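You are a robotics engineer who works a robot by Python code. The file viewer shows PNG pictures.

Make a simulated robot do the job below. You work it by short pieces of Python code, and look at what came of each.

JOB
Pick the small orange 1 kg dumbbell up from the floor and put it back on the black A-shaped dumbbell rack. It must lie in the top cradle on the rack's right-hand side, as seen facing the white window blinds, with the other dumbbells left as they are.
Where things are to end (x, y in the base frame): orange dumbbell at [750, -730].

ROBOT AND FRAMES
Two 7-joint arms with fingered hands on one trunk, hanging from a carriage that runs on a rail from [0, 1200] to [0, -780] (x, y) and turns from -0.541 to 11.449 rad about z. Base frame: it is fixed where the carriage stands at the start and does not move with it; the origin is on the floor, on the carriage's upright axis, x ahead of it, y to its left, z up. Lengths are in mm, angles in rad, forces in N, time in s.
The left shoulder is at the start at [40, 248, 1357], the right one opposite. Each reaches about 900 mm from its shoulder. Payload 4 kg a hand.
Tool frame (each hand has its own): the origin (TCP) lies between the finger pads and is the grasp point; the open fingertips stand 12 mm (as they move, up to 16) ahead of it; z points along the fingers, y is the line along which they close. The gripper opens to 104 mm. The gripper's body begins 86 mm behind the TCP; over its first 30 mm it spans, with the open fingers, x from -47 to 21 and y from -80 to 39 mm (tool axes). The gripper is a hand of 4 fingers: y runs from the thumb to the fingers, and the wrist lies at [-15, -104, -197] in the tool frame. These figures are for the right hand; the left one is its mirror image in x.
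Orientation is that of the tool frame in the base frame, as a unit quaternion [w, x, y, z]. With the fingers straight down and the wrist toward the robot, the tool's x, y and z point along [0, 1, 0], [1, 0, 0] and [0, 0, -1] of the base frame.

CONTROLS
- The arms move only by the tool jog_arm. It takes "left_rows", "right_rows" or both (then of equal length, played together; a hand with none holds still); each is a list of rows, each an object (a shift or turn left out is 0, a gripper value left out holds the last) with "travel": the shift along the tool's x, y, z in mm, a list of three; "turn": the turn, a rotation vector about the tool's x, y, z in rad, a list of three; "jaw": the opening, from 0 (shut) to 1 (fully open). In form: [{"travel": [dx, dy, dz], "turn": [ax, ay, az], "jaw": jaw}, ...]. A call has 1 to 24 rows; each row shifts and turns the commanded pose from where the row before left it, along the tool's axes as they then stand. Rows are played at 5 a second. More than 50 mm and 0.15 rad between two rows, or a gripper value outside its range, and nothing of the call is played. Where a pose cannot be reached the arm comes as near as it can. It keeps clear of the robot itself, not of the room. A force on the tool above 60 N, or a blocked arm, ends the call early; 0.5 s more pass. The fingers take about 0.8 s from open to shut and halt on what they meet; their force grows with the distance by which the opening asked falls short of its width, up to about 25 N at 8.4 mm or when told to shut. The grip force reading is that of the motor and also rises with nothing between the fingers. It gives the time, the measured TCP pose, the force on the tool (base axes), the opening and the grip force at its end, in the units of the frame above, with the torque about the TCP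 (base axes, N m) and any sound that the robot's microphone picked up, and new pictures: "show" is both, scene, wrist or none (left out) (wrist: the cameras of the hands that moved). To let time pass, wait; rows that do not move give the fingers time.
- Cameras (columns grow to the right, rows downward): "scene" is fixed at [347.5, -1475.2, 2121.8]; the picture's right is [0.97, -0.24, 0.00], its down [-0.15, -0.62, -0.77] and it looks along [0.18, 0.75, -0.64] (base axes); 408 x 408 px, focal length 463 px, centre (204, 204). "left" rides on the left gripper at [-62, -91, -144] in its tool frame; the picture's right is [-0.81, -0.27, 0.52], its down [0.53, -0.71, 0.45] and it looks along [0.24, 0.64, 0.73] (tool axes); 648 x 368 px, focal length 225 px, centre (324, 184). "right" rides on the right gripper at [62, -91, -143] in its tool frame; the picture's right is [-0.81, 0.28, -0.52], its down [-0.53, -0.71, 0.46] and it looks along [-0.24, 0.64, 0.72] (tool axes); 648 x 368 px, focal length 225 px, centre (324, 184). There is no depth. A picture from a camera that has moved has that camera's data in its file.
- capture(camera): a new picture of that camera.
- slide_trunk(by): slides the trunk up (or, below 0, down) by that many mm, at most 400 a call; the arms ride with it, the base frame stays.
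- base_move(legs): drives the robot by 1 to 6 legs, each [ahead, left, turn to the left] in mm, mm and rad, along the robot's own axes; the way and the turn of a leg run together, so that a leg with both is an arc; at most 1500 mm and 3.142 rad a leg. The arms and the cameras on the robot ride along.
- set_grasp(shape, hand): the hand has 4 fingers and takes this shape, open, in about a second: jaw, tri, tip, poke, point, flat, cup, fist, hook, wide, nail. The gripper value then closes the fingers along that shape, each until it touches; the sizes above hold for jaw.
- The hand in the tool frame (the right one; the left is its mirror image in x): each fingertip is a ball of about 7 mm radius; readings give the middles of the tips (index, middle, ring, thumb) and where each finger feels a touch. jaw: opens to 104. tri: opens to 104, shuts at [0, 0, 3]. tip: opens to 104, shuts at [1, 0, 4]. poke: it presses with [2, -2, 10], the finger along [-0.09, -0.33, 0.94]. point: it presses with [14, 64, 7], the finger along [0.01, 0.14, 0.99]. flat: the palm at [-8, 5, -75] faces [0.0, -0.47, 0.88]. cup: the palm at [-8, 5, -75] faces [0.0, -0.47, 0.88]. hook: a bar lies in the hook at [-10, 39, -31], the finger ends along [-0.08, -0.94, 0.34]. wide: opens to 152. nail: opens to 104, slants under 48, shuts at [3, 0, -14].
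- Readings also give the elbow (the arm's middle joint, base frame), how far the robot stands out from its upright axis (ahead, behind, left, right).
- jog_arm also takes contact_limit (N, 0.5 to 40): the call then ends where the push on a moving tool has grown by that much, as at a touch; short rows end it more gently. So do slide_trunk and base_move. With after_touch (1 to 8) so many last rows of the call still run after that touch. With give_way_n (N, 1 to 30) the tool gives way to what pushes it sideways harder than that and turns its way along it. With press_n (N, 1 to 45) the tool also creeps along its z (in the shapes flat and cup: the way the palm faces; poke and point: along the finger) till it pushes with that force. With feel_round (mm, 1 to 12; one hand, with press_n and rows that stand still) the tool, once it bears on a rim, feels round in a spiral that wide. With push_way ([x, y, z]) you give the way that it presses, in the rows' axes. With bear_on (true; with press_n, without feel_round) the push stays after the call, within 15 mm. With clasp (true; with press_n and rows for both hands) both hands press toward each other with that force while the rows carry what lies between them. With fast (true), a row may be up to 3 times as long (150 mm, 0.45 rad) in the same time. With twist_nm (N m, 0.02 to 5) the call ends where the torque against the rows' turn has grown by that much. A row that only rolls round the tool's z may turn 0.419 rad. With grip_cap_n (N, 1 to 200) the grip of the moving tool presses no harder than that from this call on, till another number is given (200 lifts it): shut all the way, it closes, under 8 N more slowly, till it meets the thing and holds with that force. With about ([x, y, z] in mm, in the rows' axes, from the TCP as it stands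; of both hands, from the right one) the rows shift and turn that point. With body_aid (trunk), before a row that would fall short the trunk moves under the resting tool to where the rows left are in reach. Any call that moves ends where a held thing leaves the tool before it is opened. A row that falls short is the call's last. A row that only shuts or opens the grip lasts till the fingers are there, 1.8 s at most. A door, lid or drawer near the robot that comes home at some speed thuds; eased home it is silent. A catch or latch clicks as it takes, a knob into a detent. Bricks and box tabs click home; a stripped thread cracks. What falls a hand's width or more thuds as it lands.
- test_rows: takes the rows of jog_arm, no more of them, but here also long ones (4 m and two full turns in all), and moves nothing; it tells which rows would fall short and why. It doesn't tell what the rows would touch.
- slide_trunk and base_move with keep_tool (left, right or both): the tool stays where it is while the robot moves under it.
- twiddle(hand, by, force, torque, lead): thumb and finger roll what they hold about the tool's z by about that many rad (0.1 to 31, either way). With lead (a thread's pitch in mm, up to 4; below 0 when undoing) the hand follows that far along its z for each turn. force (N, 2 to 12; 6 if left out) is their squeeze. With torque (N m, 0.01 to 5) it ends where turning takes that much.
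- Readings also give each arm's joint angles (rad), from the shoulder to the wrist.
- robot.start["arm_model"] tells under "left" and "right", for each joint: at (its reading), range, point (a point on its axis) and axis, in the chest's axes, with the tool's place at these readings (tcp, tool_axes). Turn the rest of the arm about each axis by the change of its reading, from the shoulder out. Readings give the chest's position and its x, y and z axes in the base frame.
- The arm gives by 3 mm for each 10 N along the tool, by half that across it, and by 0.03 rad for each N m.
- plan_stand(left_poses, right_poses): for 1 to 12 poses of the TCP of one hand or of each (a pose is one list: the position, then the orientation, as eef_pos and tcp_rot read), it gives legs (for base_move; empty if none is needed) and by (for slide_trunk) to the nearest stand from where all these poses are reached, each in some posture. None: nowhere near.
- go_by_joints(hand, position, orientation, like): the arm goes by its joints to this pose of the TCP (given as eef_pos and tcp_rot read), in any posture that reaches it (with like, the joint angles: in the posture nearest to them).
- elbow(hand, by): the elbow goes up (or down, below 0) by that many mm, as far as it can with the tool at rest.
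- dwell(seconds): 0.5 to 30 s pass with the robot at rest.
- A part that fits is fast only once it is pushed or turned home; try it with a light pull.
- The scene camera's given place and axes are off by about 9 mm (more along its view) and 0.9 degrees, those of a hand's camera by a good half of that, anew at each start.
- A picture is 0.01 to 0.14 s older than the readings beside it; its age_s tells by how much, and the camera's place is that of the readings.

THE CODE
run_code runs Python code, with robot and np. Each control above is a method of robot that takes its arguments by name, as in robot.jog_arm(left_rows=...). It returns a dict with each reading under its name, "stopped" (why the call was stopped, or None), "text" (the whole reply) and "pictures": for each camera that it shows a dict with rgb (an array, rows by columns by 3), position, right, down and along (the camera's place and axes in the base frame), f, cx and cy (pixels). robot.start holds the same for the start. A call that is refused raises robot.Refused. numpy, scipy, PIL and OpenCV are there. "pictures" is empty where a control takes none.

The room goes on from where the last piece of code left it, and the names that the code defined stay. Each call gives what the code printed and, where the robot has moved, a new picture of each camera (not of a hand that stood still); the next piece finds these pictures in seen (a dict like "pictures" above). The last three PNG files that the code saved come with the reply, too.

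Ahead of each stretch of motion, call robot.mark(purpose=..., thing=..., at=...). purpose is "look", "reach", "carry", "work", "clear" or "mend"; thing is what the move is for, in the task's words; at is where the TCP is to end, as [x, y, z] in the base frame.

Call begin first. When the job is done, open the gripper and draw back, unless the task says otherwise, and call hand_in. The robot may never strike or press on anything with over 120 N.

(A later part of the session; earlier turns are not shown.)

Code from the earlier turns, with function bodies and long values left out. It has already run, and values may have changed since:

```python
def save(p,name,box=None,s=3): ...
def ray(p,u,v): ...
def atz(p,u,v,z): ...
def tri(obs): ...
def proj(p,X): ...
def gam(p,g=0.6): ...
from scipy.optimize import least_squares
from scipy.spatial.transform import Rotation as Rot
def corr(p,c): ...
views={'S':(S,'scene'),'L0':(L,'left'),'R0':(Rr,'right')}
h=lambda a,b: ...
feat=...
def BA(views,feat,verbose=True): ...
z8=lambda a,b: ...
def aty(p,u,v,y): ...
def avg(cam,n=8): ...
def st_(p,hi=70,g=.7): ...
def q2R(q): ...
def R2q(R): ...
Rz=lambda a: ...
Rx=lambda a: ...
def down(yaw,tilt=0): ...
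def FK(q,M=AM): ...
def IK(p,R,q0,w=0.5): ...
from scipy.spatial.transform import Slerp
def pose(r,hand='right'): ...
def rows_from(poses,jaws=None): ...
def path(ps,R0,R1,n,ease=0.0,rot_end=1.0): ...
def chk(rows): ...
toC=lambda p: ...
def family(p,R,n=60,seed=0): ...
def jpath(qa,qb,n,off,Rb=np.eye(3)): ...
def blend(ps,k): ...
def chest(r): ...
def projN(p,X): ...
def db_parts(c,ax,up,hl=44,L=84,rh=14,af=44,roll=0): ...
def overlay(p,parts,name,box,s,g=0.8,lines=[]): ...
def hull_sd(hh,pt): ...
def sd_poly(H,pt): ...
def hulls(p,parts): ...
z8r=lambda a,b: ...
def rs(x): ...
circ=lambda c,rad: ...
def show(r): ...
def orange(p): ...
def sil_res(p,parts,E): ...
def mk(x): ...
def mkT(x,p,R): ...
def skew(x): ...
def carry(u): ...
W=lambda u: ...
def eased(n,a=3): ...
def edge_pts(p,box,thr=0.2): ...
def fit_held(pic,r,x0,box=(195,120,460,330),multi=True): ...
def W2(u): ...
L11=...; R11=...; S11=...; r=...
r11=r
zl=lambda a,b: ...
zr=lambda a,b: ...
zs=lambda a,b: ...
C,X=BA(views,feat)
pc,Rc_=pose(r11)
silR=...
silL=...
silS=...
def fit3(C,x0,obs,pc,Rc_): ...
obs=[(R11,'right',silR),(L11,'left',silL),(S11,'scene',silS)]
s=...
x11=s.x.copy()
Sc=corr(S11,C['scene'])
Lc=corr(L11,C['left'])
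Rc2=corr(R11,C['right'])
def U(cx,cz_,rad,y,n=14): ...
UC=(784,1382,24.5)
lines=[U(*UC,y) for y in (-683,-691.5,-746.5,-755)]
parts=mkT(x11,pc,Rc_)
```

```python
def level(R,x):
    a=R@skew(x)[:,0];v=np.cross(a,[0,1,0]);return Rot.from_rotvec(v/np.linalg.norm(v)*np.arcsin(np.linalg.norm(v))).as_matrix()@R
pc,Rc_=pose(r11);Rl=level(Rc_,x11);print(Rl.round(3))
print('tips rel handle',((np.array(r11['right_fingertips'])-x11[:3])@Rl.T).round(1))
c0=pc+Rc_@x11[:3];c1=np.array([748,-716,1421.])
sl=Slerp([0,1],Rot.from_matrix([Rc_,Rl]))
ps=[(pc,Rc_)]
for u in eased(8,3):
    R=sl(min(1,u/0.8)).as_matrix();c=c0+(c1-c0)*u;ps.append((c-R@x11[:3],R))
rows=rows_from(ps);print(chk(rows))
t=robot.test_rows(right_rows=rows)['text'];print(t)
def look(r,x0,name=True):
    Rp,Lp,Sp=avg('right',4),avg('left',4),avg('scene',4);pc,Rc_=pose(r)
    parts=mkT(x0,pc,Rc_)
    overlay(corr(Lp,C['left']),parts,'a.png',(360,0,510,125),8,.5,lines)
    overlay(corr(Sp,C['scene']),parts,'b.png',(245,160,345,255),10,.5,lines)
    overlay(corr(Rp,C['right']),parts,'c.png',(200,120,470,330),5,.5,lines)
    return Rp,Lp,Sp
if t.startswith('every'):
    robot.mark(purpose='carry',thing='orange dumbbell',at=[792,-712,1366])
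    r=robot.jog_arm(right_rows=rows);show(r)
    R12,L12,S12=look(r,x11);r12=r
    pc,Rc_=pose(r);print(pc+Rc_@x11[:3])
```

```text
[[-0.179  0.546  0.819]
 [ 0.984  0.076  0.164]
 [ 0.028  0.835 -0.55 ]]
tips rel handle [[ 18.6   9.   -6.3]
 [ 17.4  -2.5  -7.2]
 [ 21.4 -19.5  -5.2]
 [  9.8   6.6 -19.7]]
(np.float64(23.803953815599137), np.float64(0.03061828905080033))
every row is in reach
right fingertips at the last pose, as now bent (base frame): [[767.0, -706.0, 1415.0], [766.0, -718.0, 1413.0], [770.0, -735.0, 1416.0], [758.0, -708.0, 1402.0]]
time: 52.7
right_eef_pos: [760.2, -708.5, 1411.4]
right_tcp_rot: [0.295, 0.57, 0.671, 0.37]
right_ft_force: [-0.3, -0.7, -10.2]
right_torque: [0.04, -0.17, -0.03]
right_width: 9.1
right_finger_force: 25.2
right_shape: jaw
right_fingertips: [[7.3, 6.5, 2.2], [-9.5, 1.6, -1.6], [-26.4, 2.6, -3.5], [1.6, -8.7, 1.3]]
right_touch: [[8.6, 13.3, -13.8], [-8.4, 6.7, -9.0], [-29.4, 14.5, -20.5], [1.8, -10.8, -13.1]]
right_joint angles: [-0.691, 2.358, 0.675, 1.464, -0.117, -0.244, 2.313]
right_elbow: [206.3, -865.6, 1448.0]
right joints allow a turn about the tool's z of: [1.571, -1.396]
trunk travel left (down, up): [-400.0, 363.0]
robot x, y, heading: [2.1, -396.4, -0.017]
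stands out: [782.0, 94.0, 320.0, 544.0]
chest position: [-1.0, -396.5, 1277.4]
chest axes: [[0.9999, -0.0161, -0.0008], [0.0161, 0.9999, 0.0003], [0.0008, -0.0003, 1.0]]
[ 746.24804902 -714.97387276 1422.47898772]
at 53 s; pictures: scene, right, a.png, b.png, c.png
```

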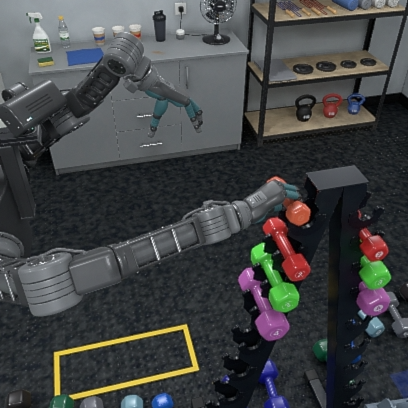

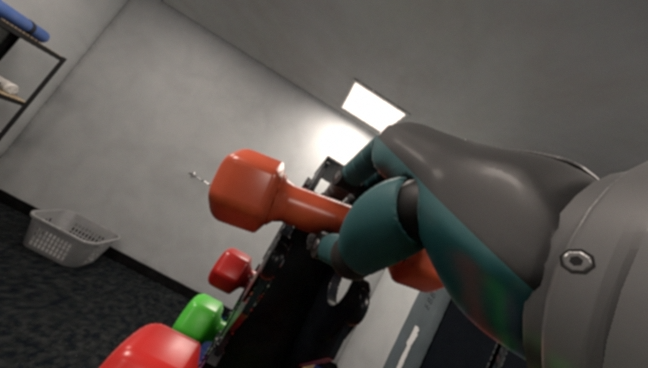

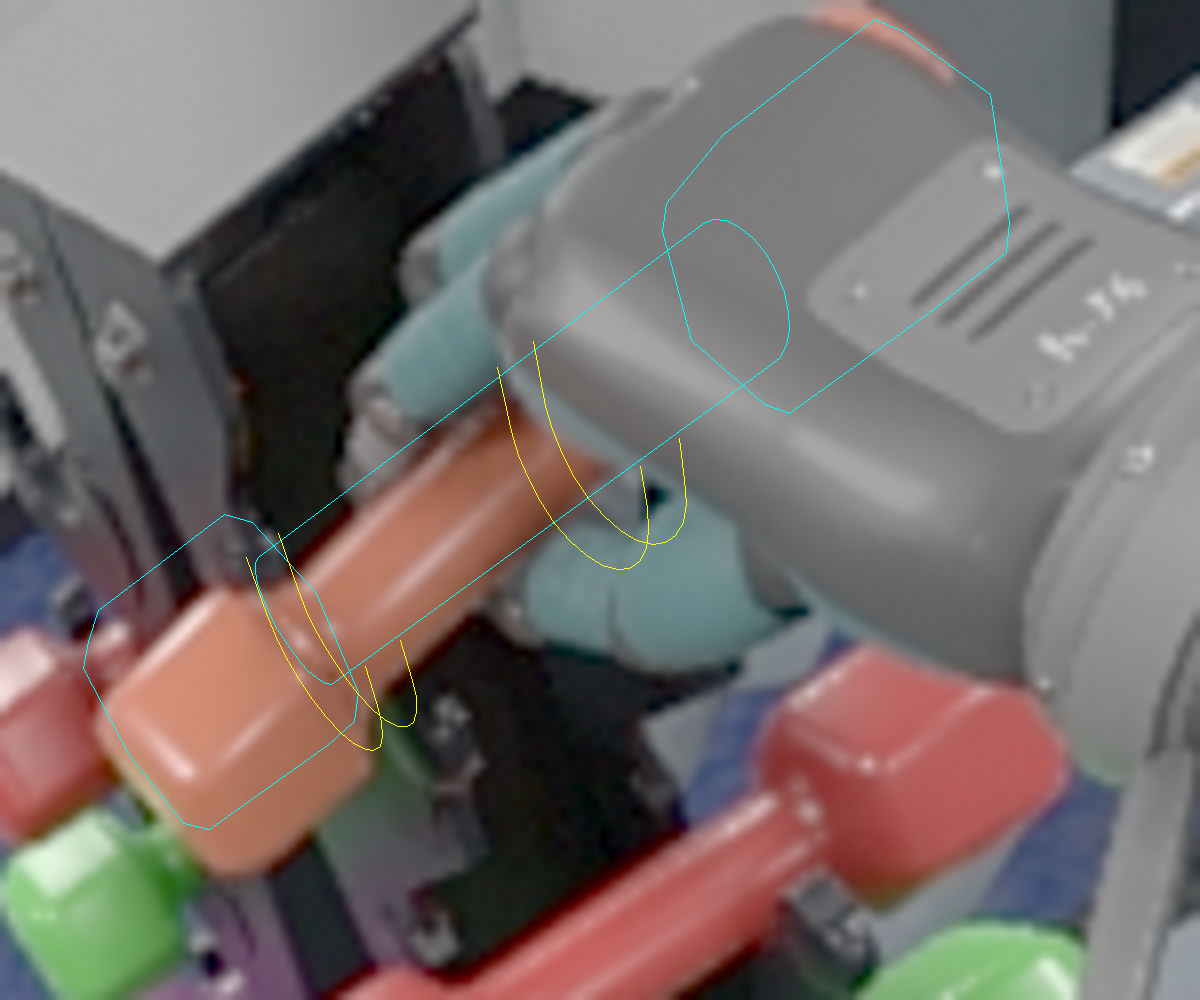

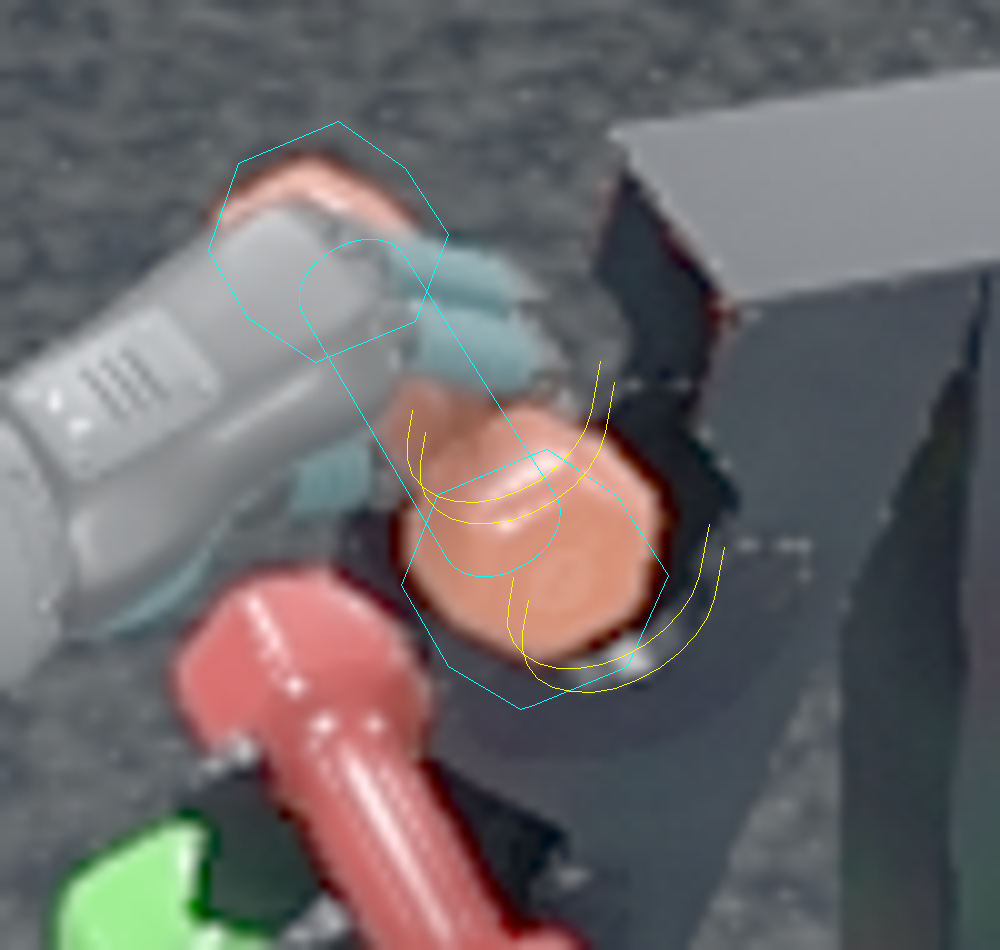

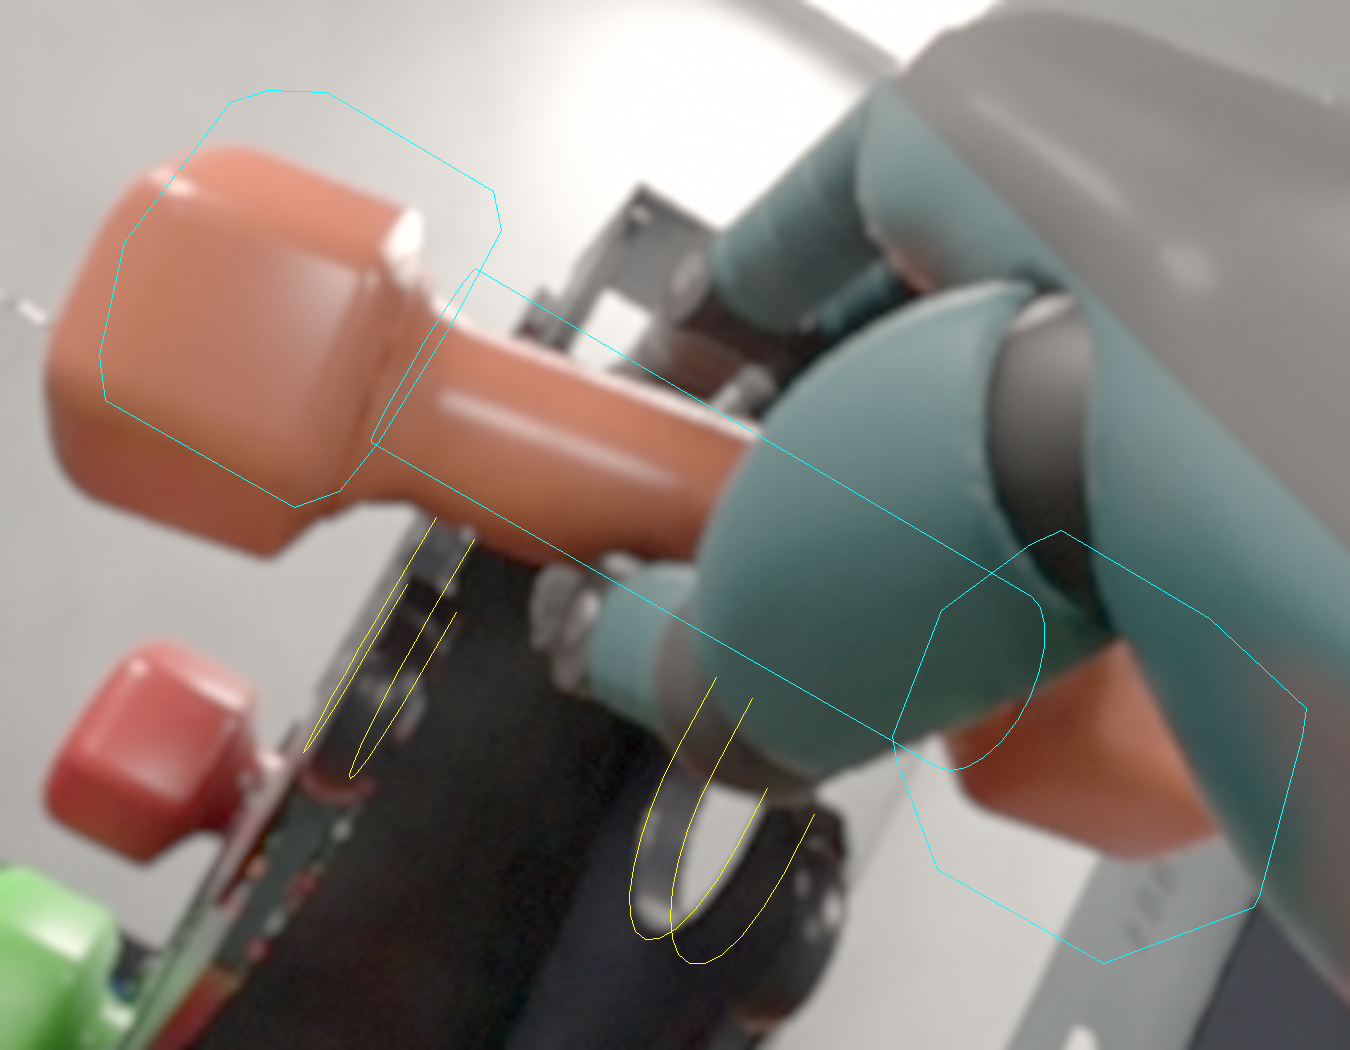

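```python
za=lambda a,b:(360+a/8,b/8);zb=lambda a,b:(245+a/10,160+b/10);zc_=lambda a,b:(200+a/5,120+b/5)
silR=[zc_(*p) for p in [(45,370),(85,260),(140,175),(230,146),(330,178),(405,208),(520,338),(700,412),(520,553),(460,522),(265,558),(160,523),(75,485),(970,800),(1050,835),(1130,858),(1200,842)]]
silL=[za(*p) for p in [(97,720),(150,655),(225,587),(350,530),(450,440),(580,490),(480,590),(420,650),(130,800),(225,878),(300,835),(368,770),(850,5),(930,45)]]
silS=[zb(*p) for p in [(215,215),(260,175),(315,153),(370,190),(400,520),(430,605),(530,660),(620,612),(665,520),(600,428)]]
pc,Rc_=pose(r12)
obs=[(R12,'right',silR),(L12,'left',silL),(S12,'scene',silS)]
for o in [obs[:1],obs[1:],obs]:
    s=fit3(C,np.array([0,0,-19,-.2,-.1,.65]),o,pc,Rc_);print(s.x.round(2),np.abs(s.fun).mean().round(2),(pc+Rc_@s.x[:3]).round(1),(Rc_@skew(s.x)[:,0]).round(3))
x12=s.x.copy()
print('tips',(np.array(r12['right_fingertips'])@Rc_.T+pc).round(1))
```

```text
[  1.38   2.13 -17.88  -0.32  -0.04   0.57] 0.48 [ 746.5 -709.8 1423.1] [ 0.07   0.981 -0.182]
[  1.51   0.18 -18.12  -0.24  -0.08   0.65] 0.59 [ 745.2 -709.9 1421.6] [-0.02   0.984 -0.175]
[  0.23   0.91 -18.34  -0.27  -0.07   0.39] 0.88 [ 745.6 -711.1 1422.3] [ 0.011  0.984 -0.176]
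tips [[ 764.3 -700.5 1415.8]
 [ 761.4 -718.  1413.4]
 [ 763.4 -734.8 1414.8]
 [ 756.2 -707.4 1403.5]]
at 53 s; pictures: none, as the robot has not moved
```

```python
c0=pc+Rc_@x12[:3]
Rl=Rx(0.11)@Rc_;print((Rl@skew(x12)[:,0]).round(3))
way=[(751,-713,1421.5),(759,-716,1418),(768,-717,1411.5),(775,-717,1402),(778.5,-717,1391),(780,-717,1381),(780.5,-717,1375),(781,-717,1371),(781,-717,1368)]
sl=Slerp([0,1],Rot.from_matrix([Rc_,Rl]));ps=[(pc,Rc_)]
for i,c in enumerate(way):
    R=sl(min(1,(i+1)/3)).as_matrix();ps.append((np.array(c)-R@x12[:3],R))
rows=rows_from(ps);print(chk(rows))
t=robot.test_rows(right_rows=rows)['text'];print(t)
if t.startswith('every'):
    robot.mark(purpose='carry',thing='orange dumbbell',at=ps[-2][0].round().tolist())
    r=robot.jog_arm(right_rows=rows,contact_limit=7);show(r)
    R13,L13,S13=look(r,x12);r13=r
    pc,Rc_=pose(r);print(pc+Rc_@x12[:3]);print('tips',(np.array(r['right_fingertips'])@Rc_.T+pc).round(1))
```

```text
[ 0.011  0.998 -0.067]
(np.float64(11.800423721205949), np.float64(0.03666666666666674))
every row is in reach
right fingertips at the last pose, as now bent (base frame): [[801.0, -706.0, 1362.0], [799.0, -723.0, 1358.0], [802.0, -740.0, 1357.0], [794.0, -712.0, 1350.0]]
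time: 56.3
right_eef_pos: [796.0, -711.2, 1363.6]
right_tcp_rot: [0.265, 0.584, 0.649, 0.41]
right_ft_force: [-2.0, 2.3, -8.3]
right_torque: [-0.01, -0.21, -0.07]
right_width: 8.4
right_finger_force: 25.1
right_shape: jaw
right_fingertips: [[5.8, 5.8, 2.0], [-10.1, 1.2, -1.8], [-25.7, 1.9, -4.8], [1.6, -8.7, 1.3]]
right_touch: [[7.8, 12.9, -13.2], [-9.5, 4.6, -9.7], [-32.2, 16.1, -13.0], [2.2, -10.9, -14.1]]
right_joint angles: [-0.983, 2.33, 0.927, 1.344, -0.29, -0.267, 2.421]
right_elbow: [242.6, -866.8, 1397.5]
right joints allow a turn about the tool's z of: [1.571, -0.175]
trunk travel left (down, up): [-400.0, 363.0]
robot x, y, heading: [2.1, -396.4, -0.017]
stands out: [818.0, 94.0, 320.0, 545.0]
chest position: [-1.9, -395.2, 1277.1]
chest axes: [[0.9999, -0.0162, -0.0009], [0.0162, 0.9999, 0.0004], [0.0009, -0.0004, 1.0]]
stopped in row 9 (right hand): the force on the tool changed by as much as was asked; the commanded pose now lies on the row's line, as far along as the tool got
[ 781.36896733 -715.06942237 1373.99816197]
tips [[ 799.7 -705.2 1368.2]
 [ 797.  -721.5 1364.2]
 [ 797.7 -737.4 1364.2]
 [ 792.1 -709.2 1355.8]]
at 56 s; pictures: scene, right, a.png, b.png, c.png
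```

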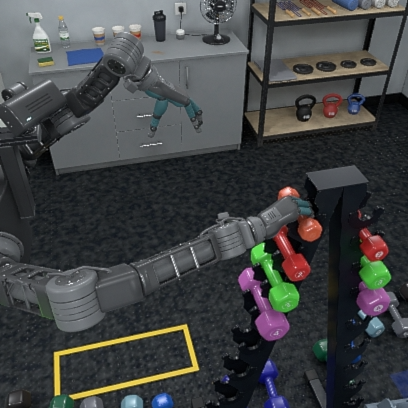

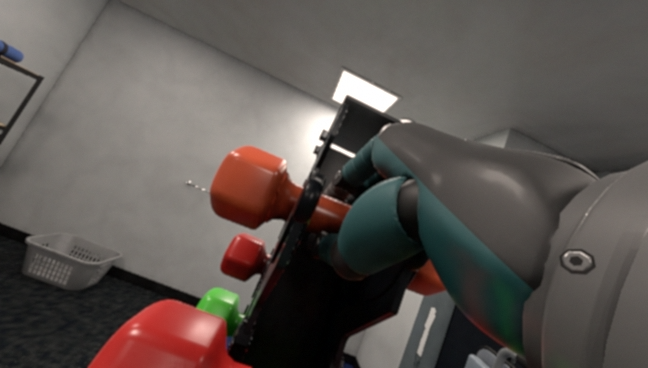

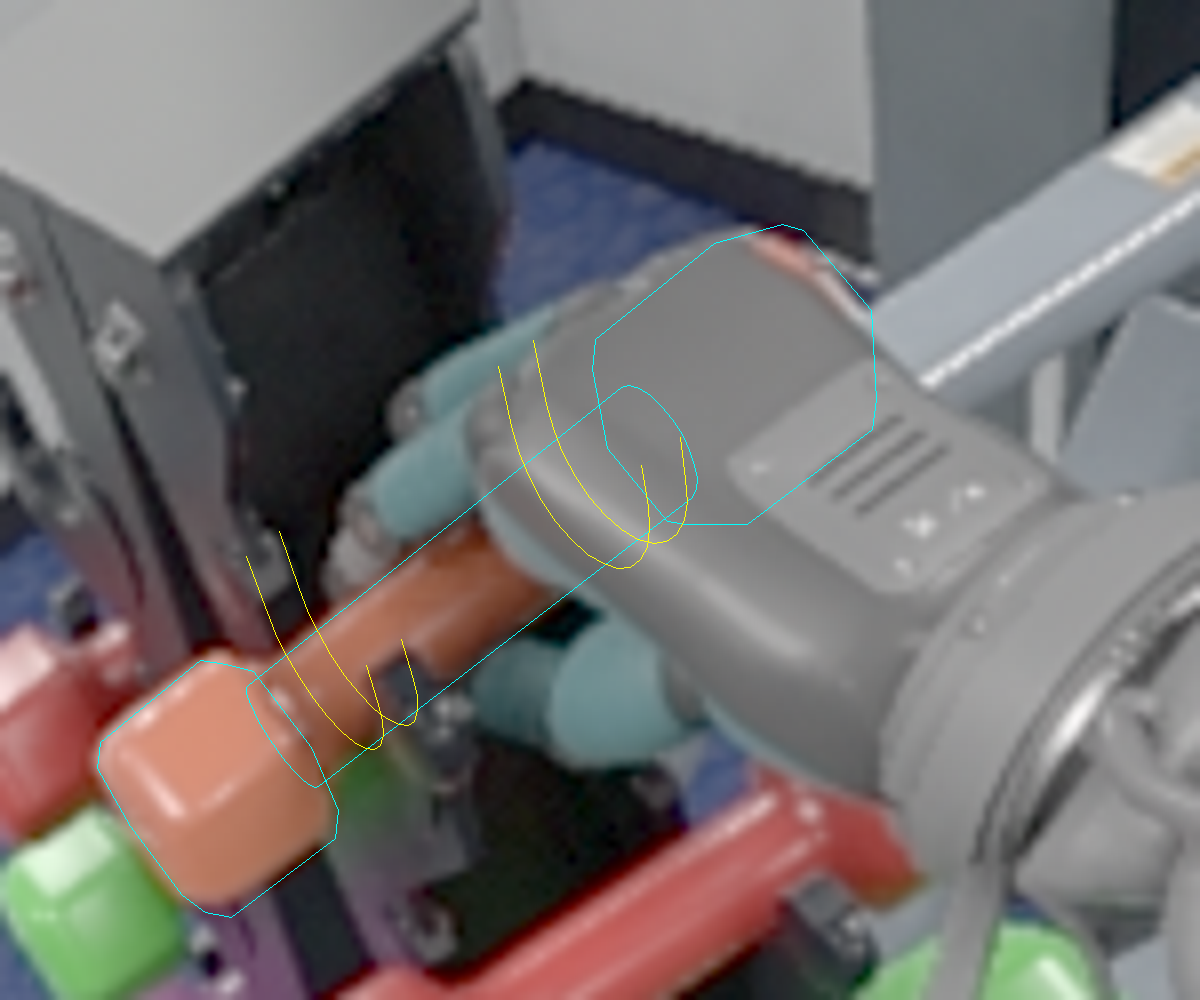

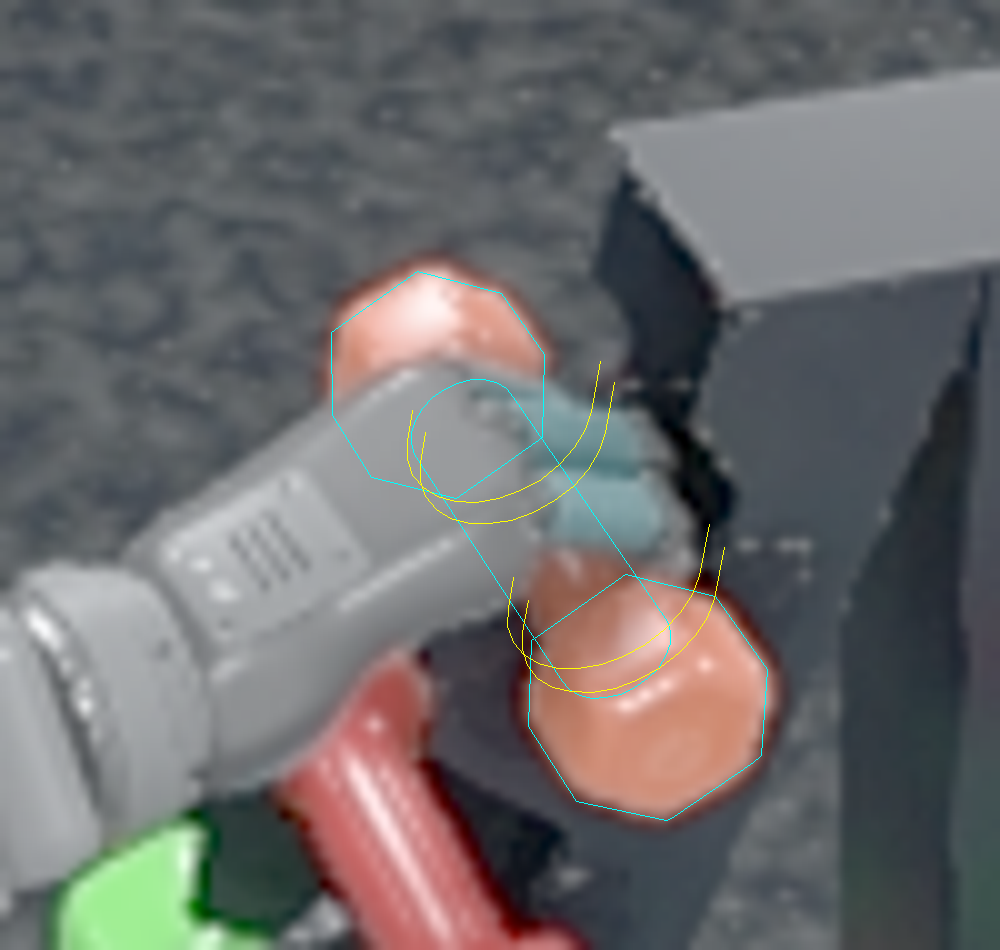

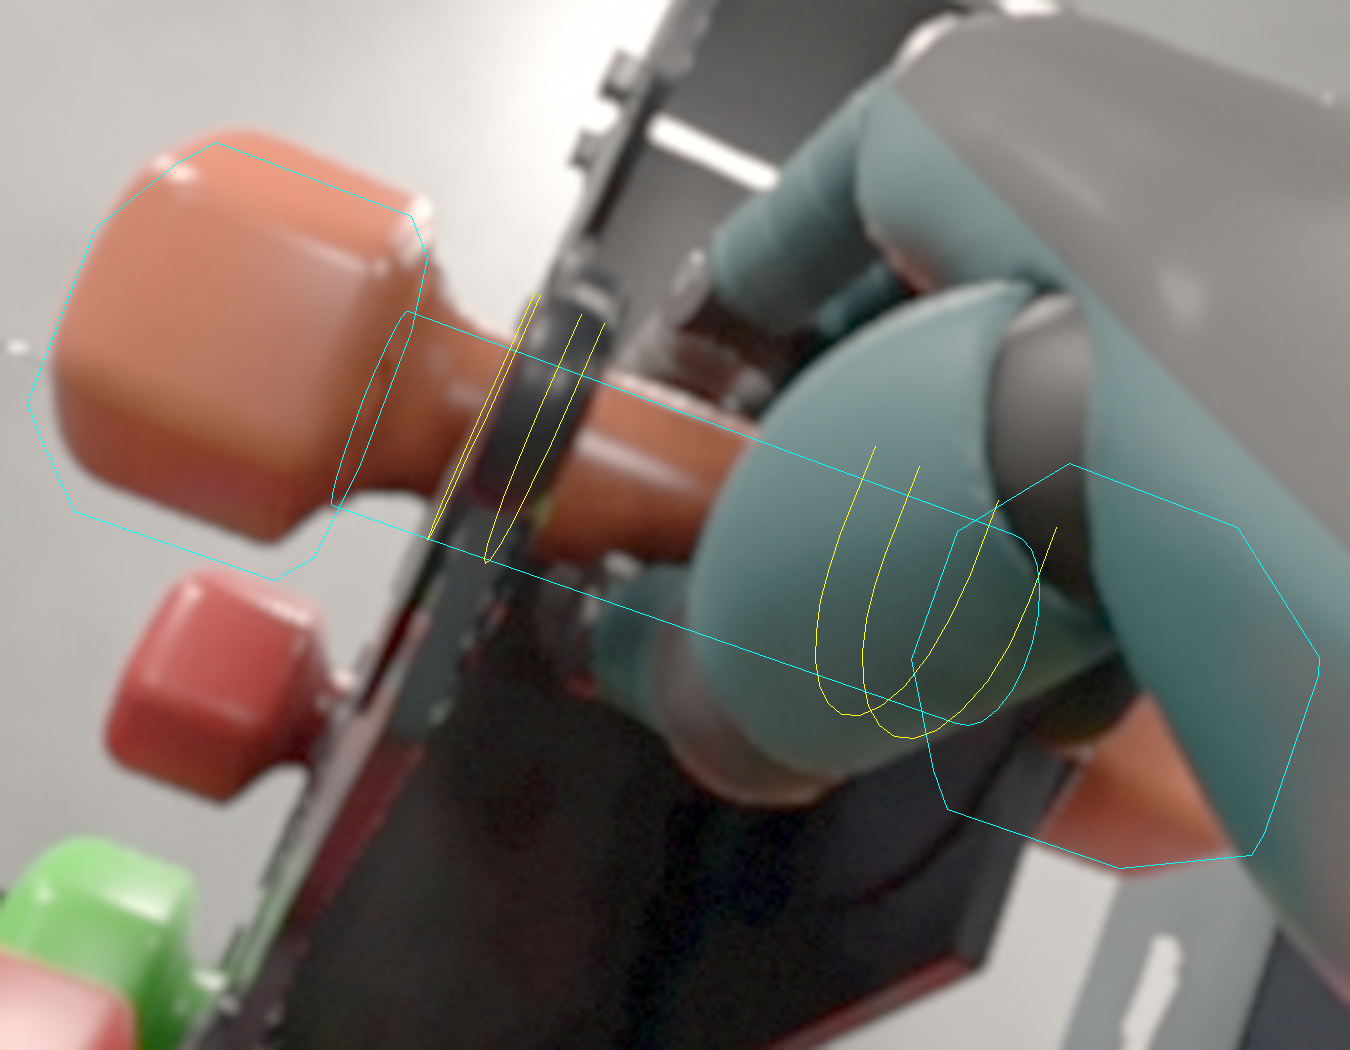

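```python
pc,Rc_=pose(r)
steps=[((0,0.5,-1.5),0.08),((-1,1,-0.5),0.14),((-1.5,1.5,0),0.21),((-2,1,0.5),0.28),((-2.5,0,1),0.35),((-2.5,0,1.5),0.40)]
rows=[{'travel':(Rc_.T@np.array(d,float)).tolist(),'jaw':j} for d,j in steps]
robot.mark(purpose='clear',thing='orange dumbbell',at=[600,-712,1470])
r=robot.jog_arm(right_rows=rows,contact_limit=18);show(r)
pc,Rc_=pose(r)
seat=np.array([785,-717,1371.5]);xs=np.r_[Rc_.T@(seat-pc),x12[3:]];print('seat in tool',xs[:3].round(1))
R14,L14,S14=look(r,xs);r14=r
print('tips',(np.array(r['right_fingertips'])@Rc_.T+pc).round(1))
```

```text
time: 58.0
right_eef_pos: [788.3, -708.4, 1365.7]
right_tcp_rot: [0.265, 0.584, 0.65, 0.408]
right_ft_force: [-1.2, 3.2, -2.1]
right_torque: [-0.09, 0.03, 0.05]
right_width: 38.9
right_finger_force: 0.1
right_shape: jaw
right_fingertips: [[6.4, 28.2, 4.1], [-10.9, 27.9, 4.2], [-26.4, 38.0, 0.5], [-0.6, -28.5, 2.9]]
right_touch: [-, -, [-34.4, 49.4, -16.8], -]
right_joint angles: [-0.948, 2.314, 0.899, 1.389, -0.262, -0.281, 2.402]
right_elbow: [239.6, -870.2, 1400.4]
right joints allow a turn about the tool's z of: [1.571, -0.175]
trunk travel left (down, up): [-400.0, 363.0]
robot x, y, heading: [2.1, -396.4, -0.017]
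stands out: [829.0, 94.0, 320.0, 549.0]
chest position: [0.9, -395.5, 1277.6]
chest axes: [[0.9999, -0.016, -0.0002], [0.016, 0.9999, 0.0004], [0.0002, -0.0004, 1.0]]
seat in tool [-7.   3.2 -7.7]
tips [[ 805.8 -701.7 1388.1]
 [ 808.8 -718.5 1385.5]
 [ 814.  -734.6 1393.9]
 [ 775.3 -707.9 1340.2]]
at 58 s; pictures: scene, right, a.png, b.png, c.png
```

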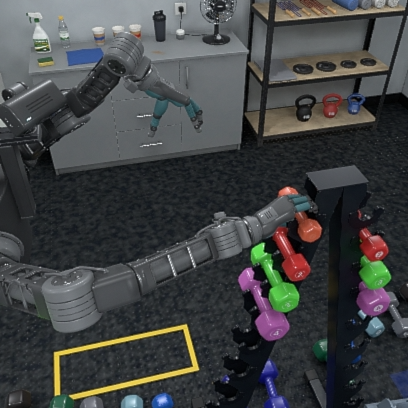

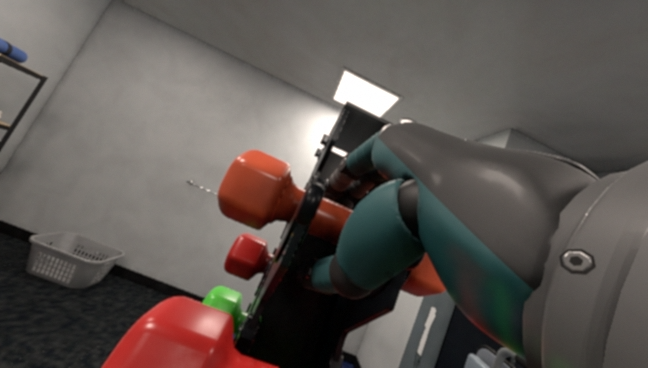

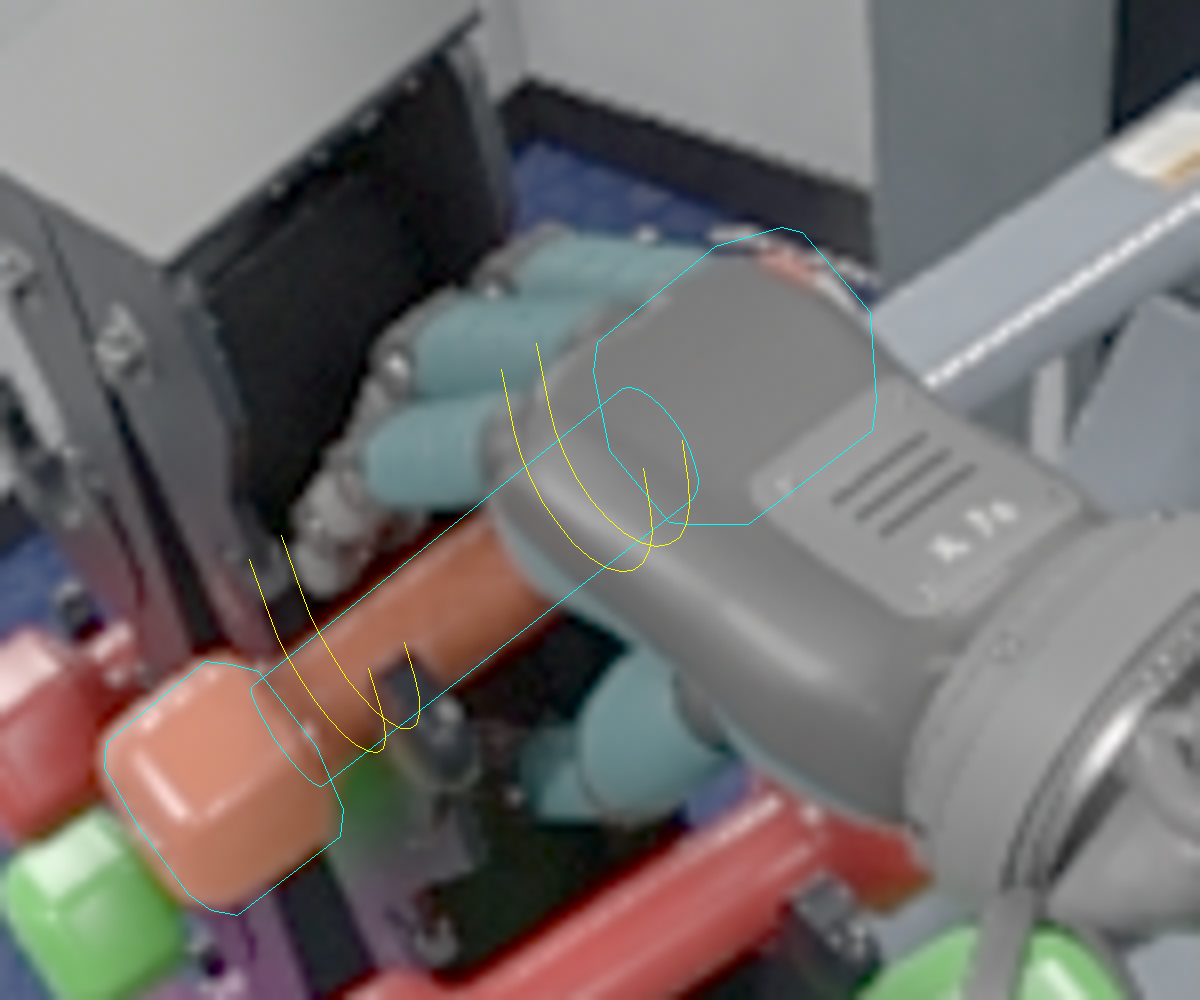

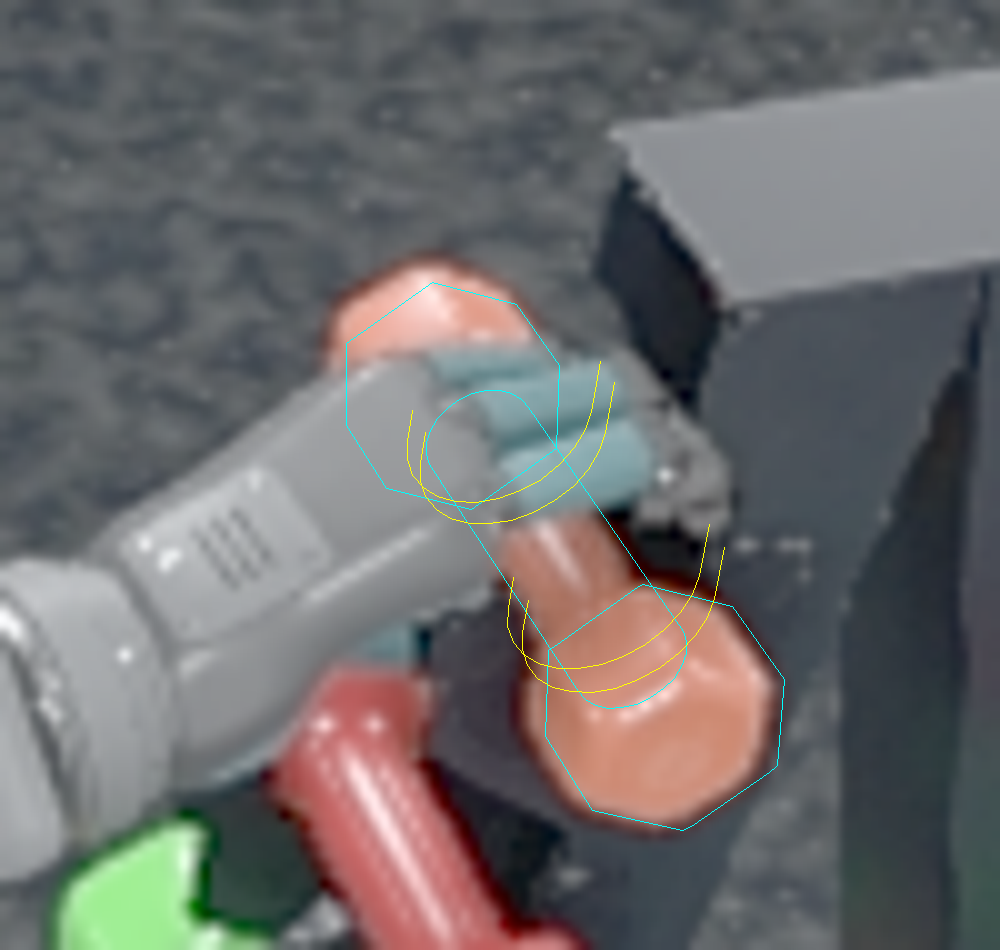

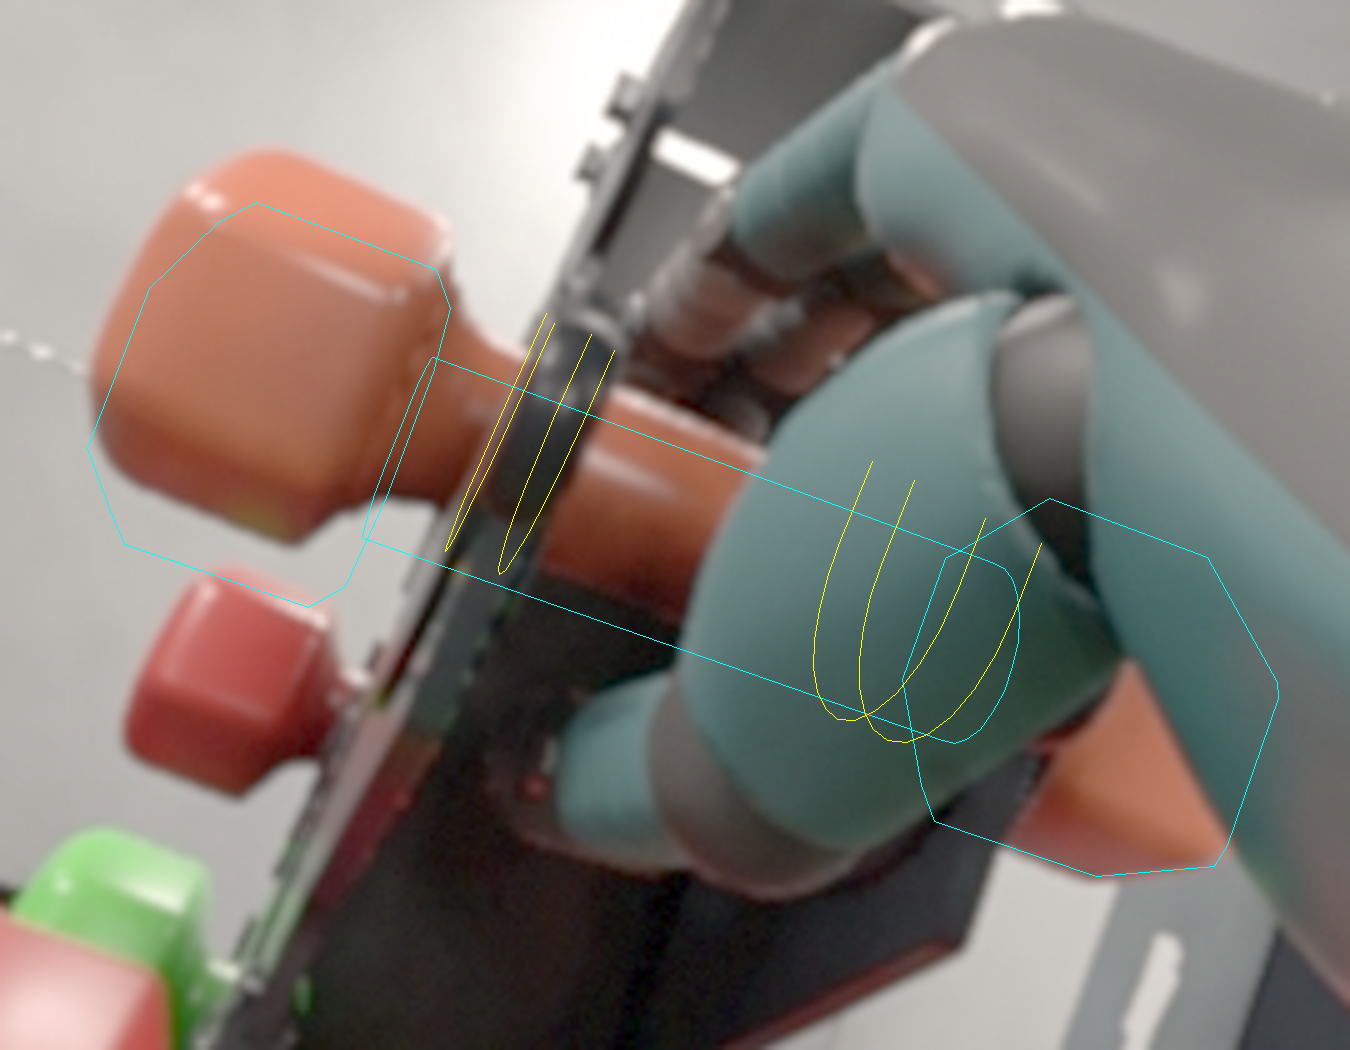

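```python
pc,Rc_=pose(r)
steps=[((-4,0.5,2),0.40),((-6,0.5,4),0.40),((-8,0,6.5),0.40),((-11,0,9),0.40),((-16,0,11),0.40),((-24,0,12),0.42),((-32,0,10),0.55),((-34,0,6),0.75),((-26,0,3),0.92),((-12,0,1),1.0)]
rows=[{'travel':(Rc_.T@np.array(d,float)).tolist(),'jaw':j} for d,j in steps]
end=pc+np.sum([d for d,j in steps],0)
t=robot.test_rows(right_rows=rows)['text'];print(t)
if t.startswith('every'):
    robot.mark(purpose='clear',thing='orange dumbbell',at=end.round().tolist())
    r=robot.jog_arm(right_rows=rows);show(r)
    R15,L15,S15=avg('right',4),avg('left',4),avg('scene',4)
    save(gam(L15,.6),'a.png',box=(340,0,540,220),s=5)
    save(gam(S15,.6),'b.png',box=(215,150,408,350),s=6)
    save(gam(R15,.6),'c.png',box=(140,110,460,368),s=4)
```

```text
every row is in reach
right fingertips at the last pose, as now bent (base frame): [[633.0, -702.0, 1452.0], [636.0, -719.0, 1450.0], [641.0, -735.0, 1458.0], [602.0, -707.0, 1404.0]]
time: 60.6
right_eef_pos: [616.0, -707.8, 1428.7]
right_tcp_rot: [0.264, 0.585, 0.649, 0.408]
right_ft_force: [-0.4, 0.5, 0.7]
right_torque: [-0.02, -0.01, 0.0]
right_width: 103.3
right_finger_force: 0.0
right_shape: jaw
right_fingertips: [[6.1, 58.5, 2.9], [-10.9, 58.7, 3.3], [-27.6, 60.1, -0.1], [-0.1, -58.5, 2.0]]
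right_joint angles: [-0.112, 2.126, 0.321, 2.004, 0.155, -0.384, 2.124]
right_elbow: [79.3, -915.1, 1452.0]
right joints allow a turn about the tool's z of: [2.443, -6.283]
trunk travel left (down, up): [-400.0, 363.0]
robot x, y, heading: [2.1, -396.4, -0.017]
stands out: [669.0, 94.0, 319.0, 602.0]
chest position: [1.2, -395.9, 1277.3]
chest axes: [[0.9999, -0.0161, 0.0001], [0.0161, 0.9999, 0.0], [-0.0001, 0.0, 1.0]]
at 61 s; pictures: scene, right, a.png, b.png, c.png
```

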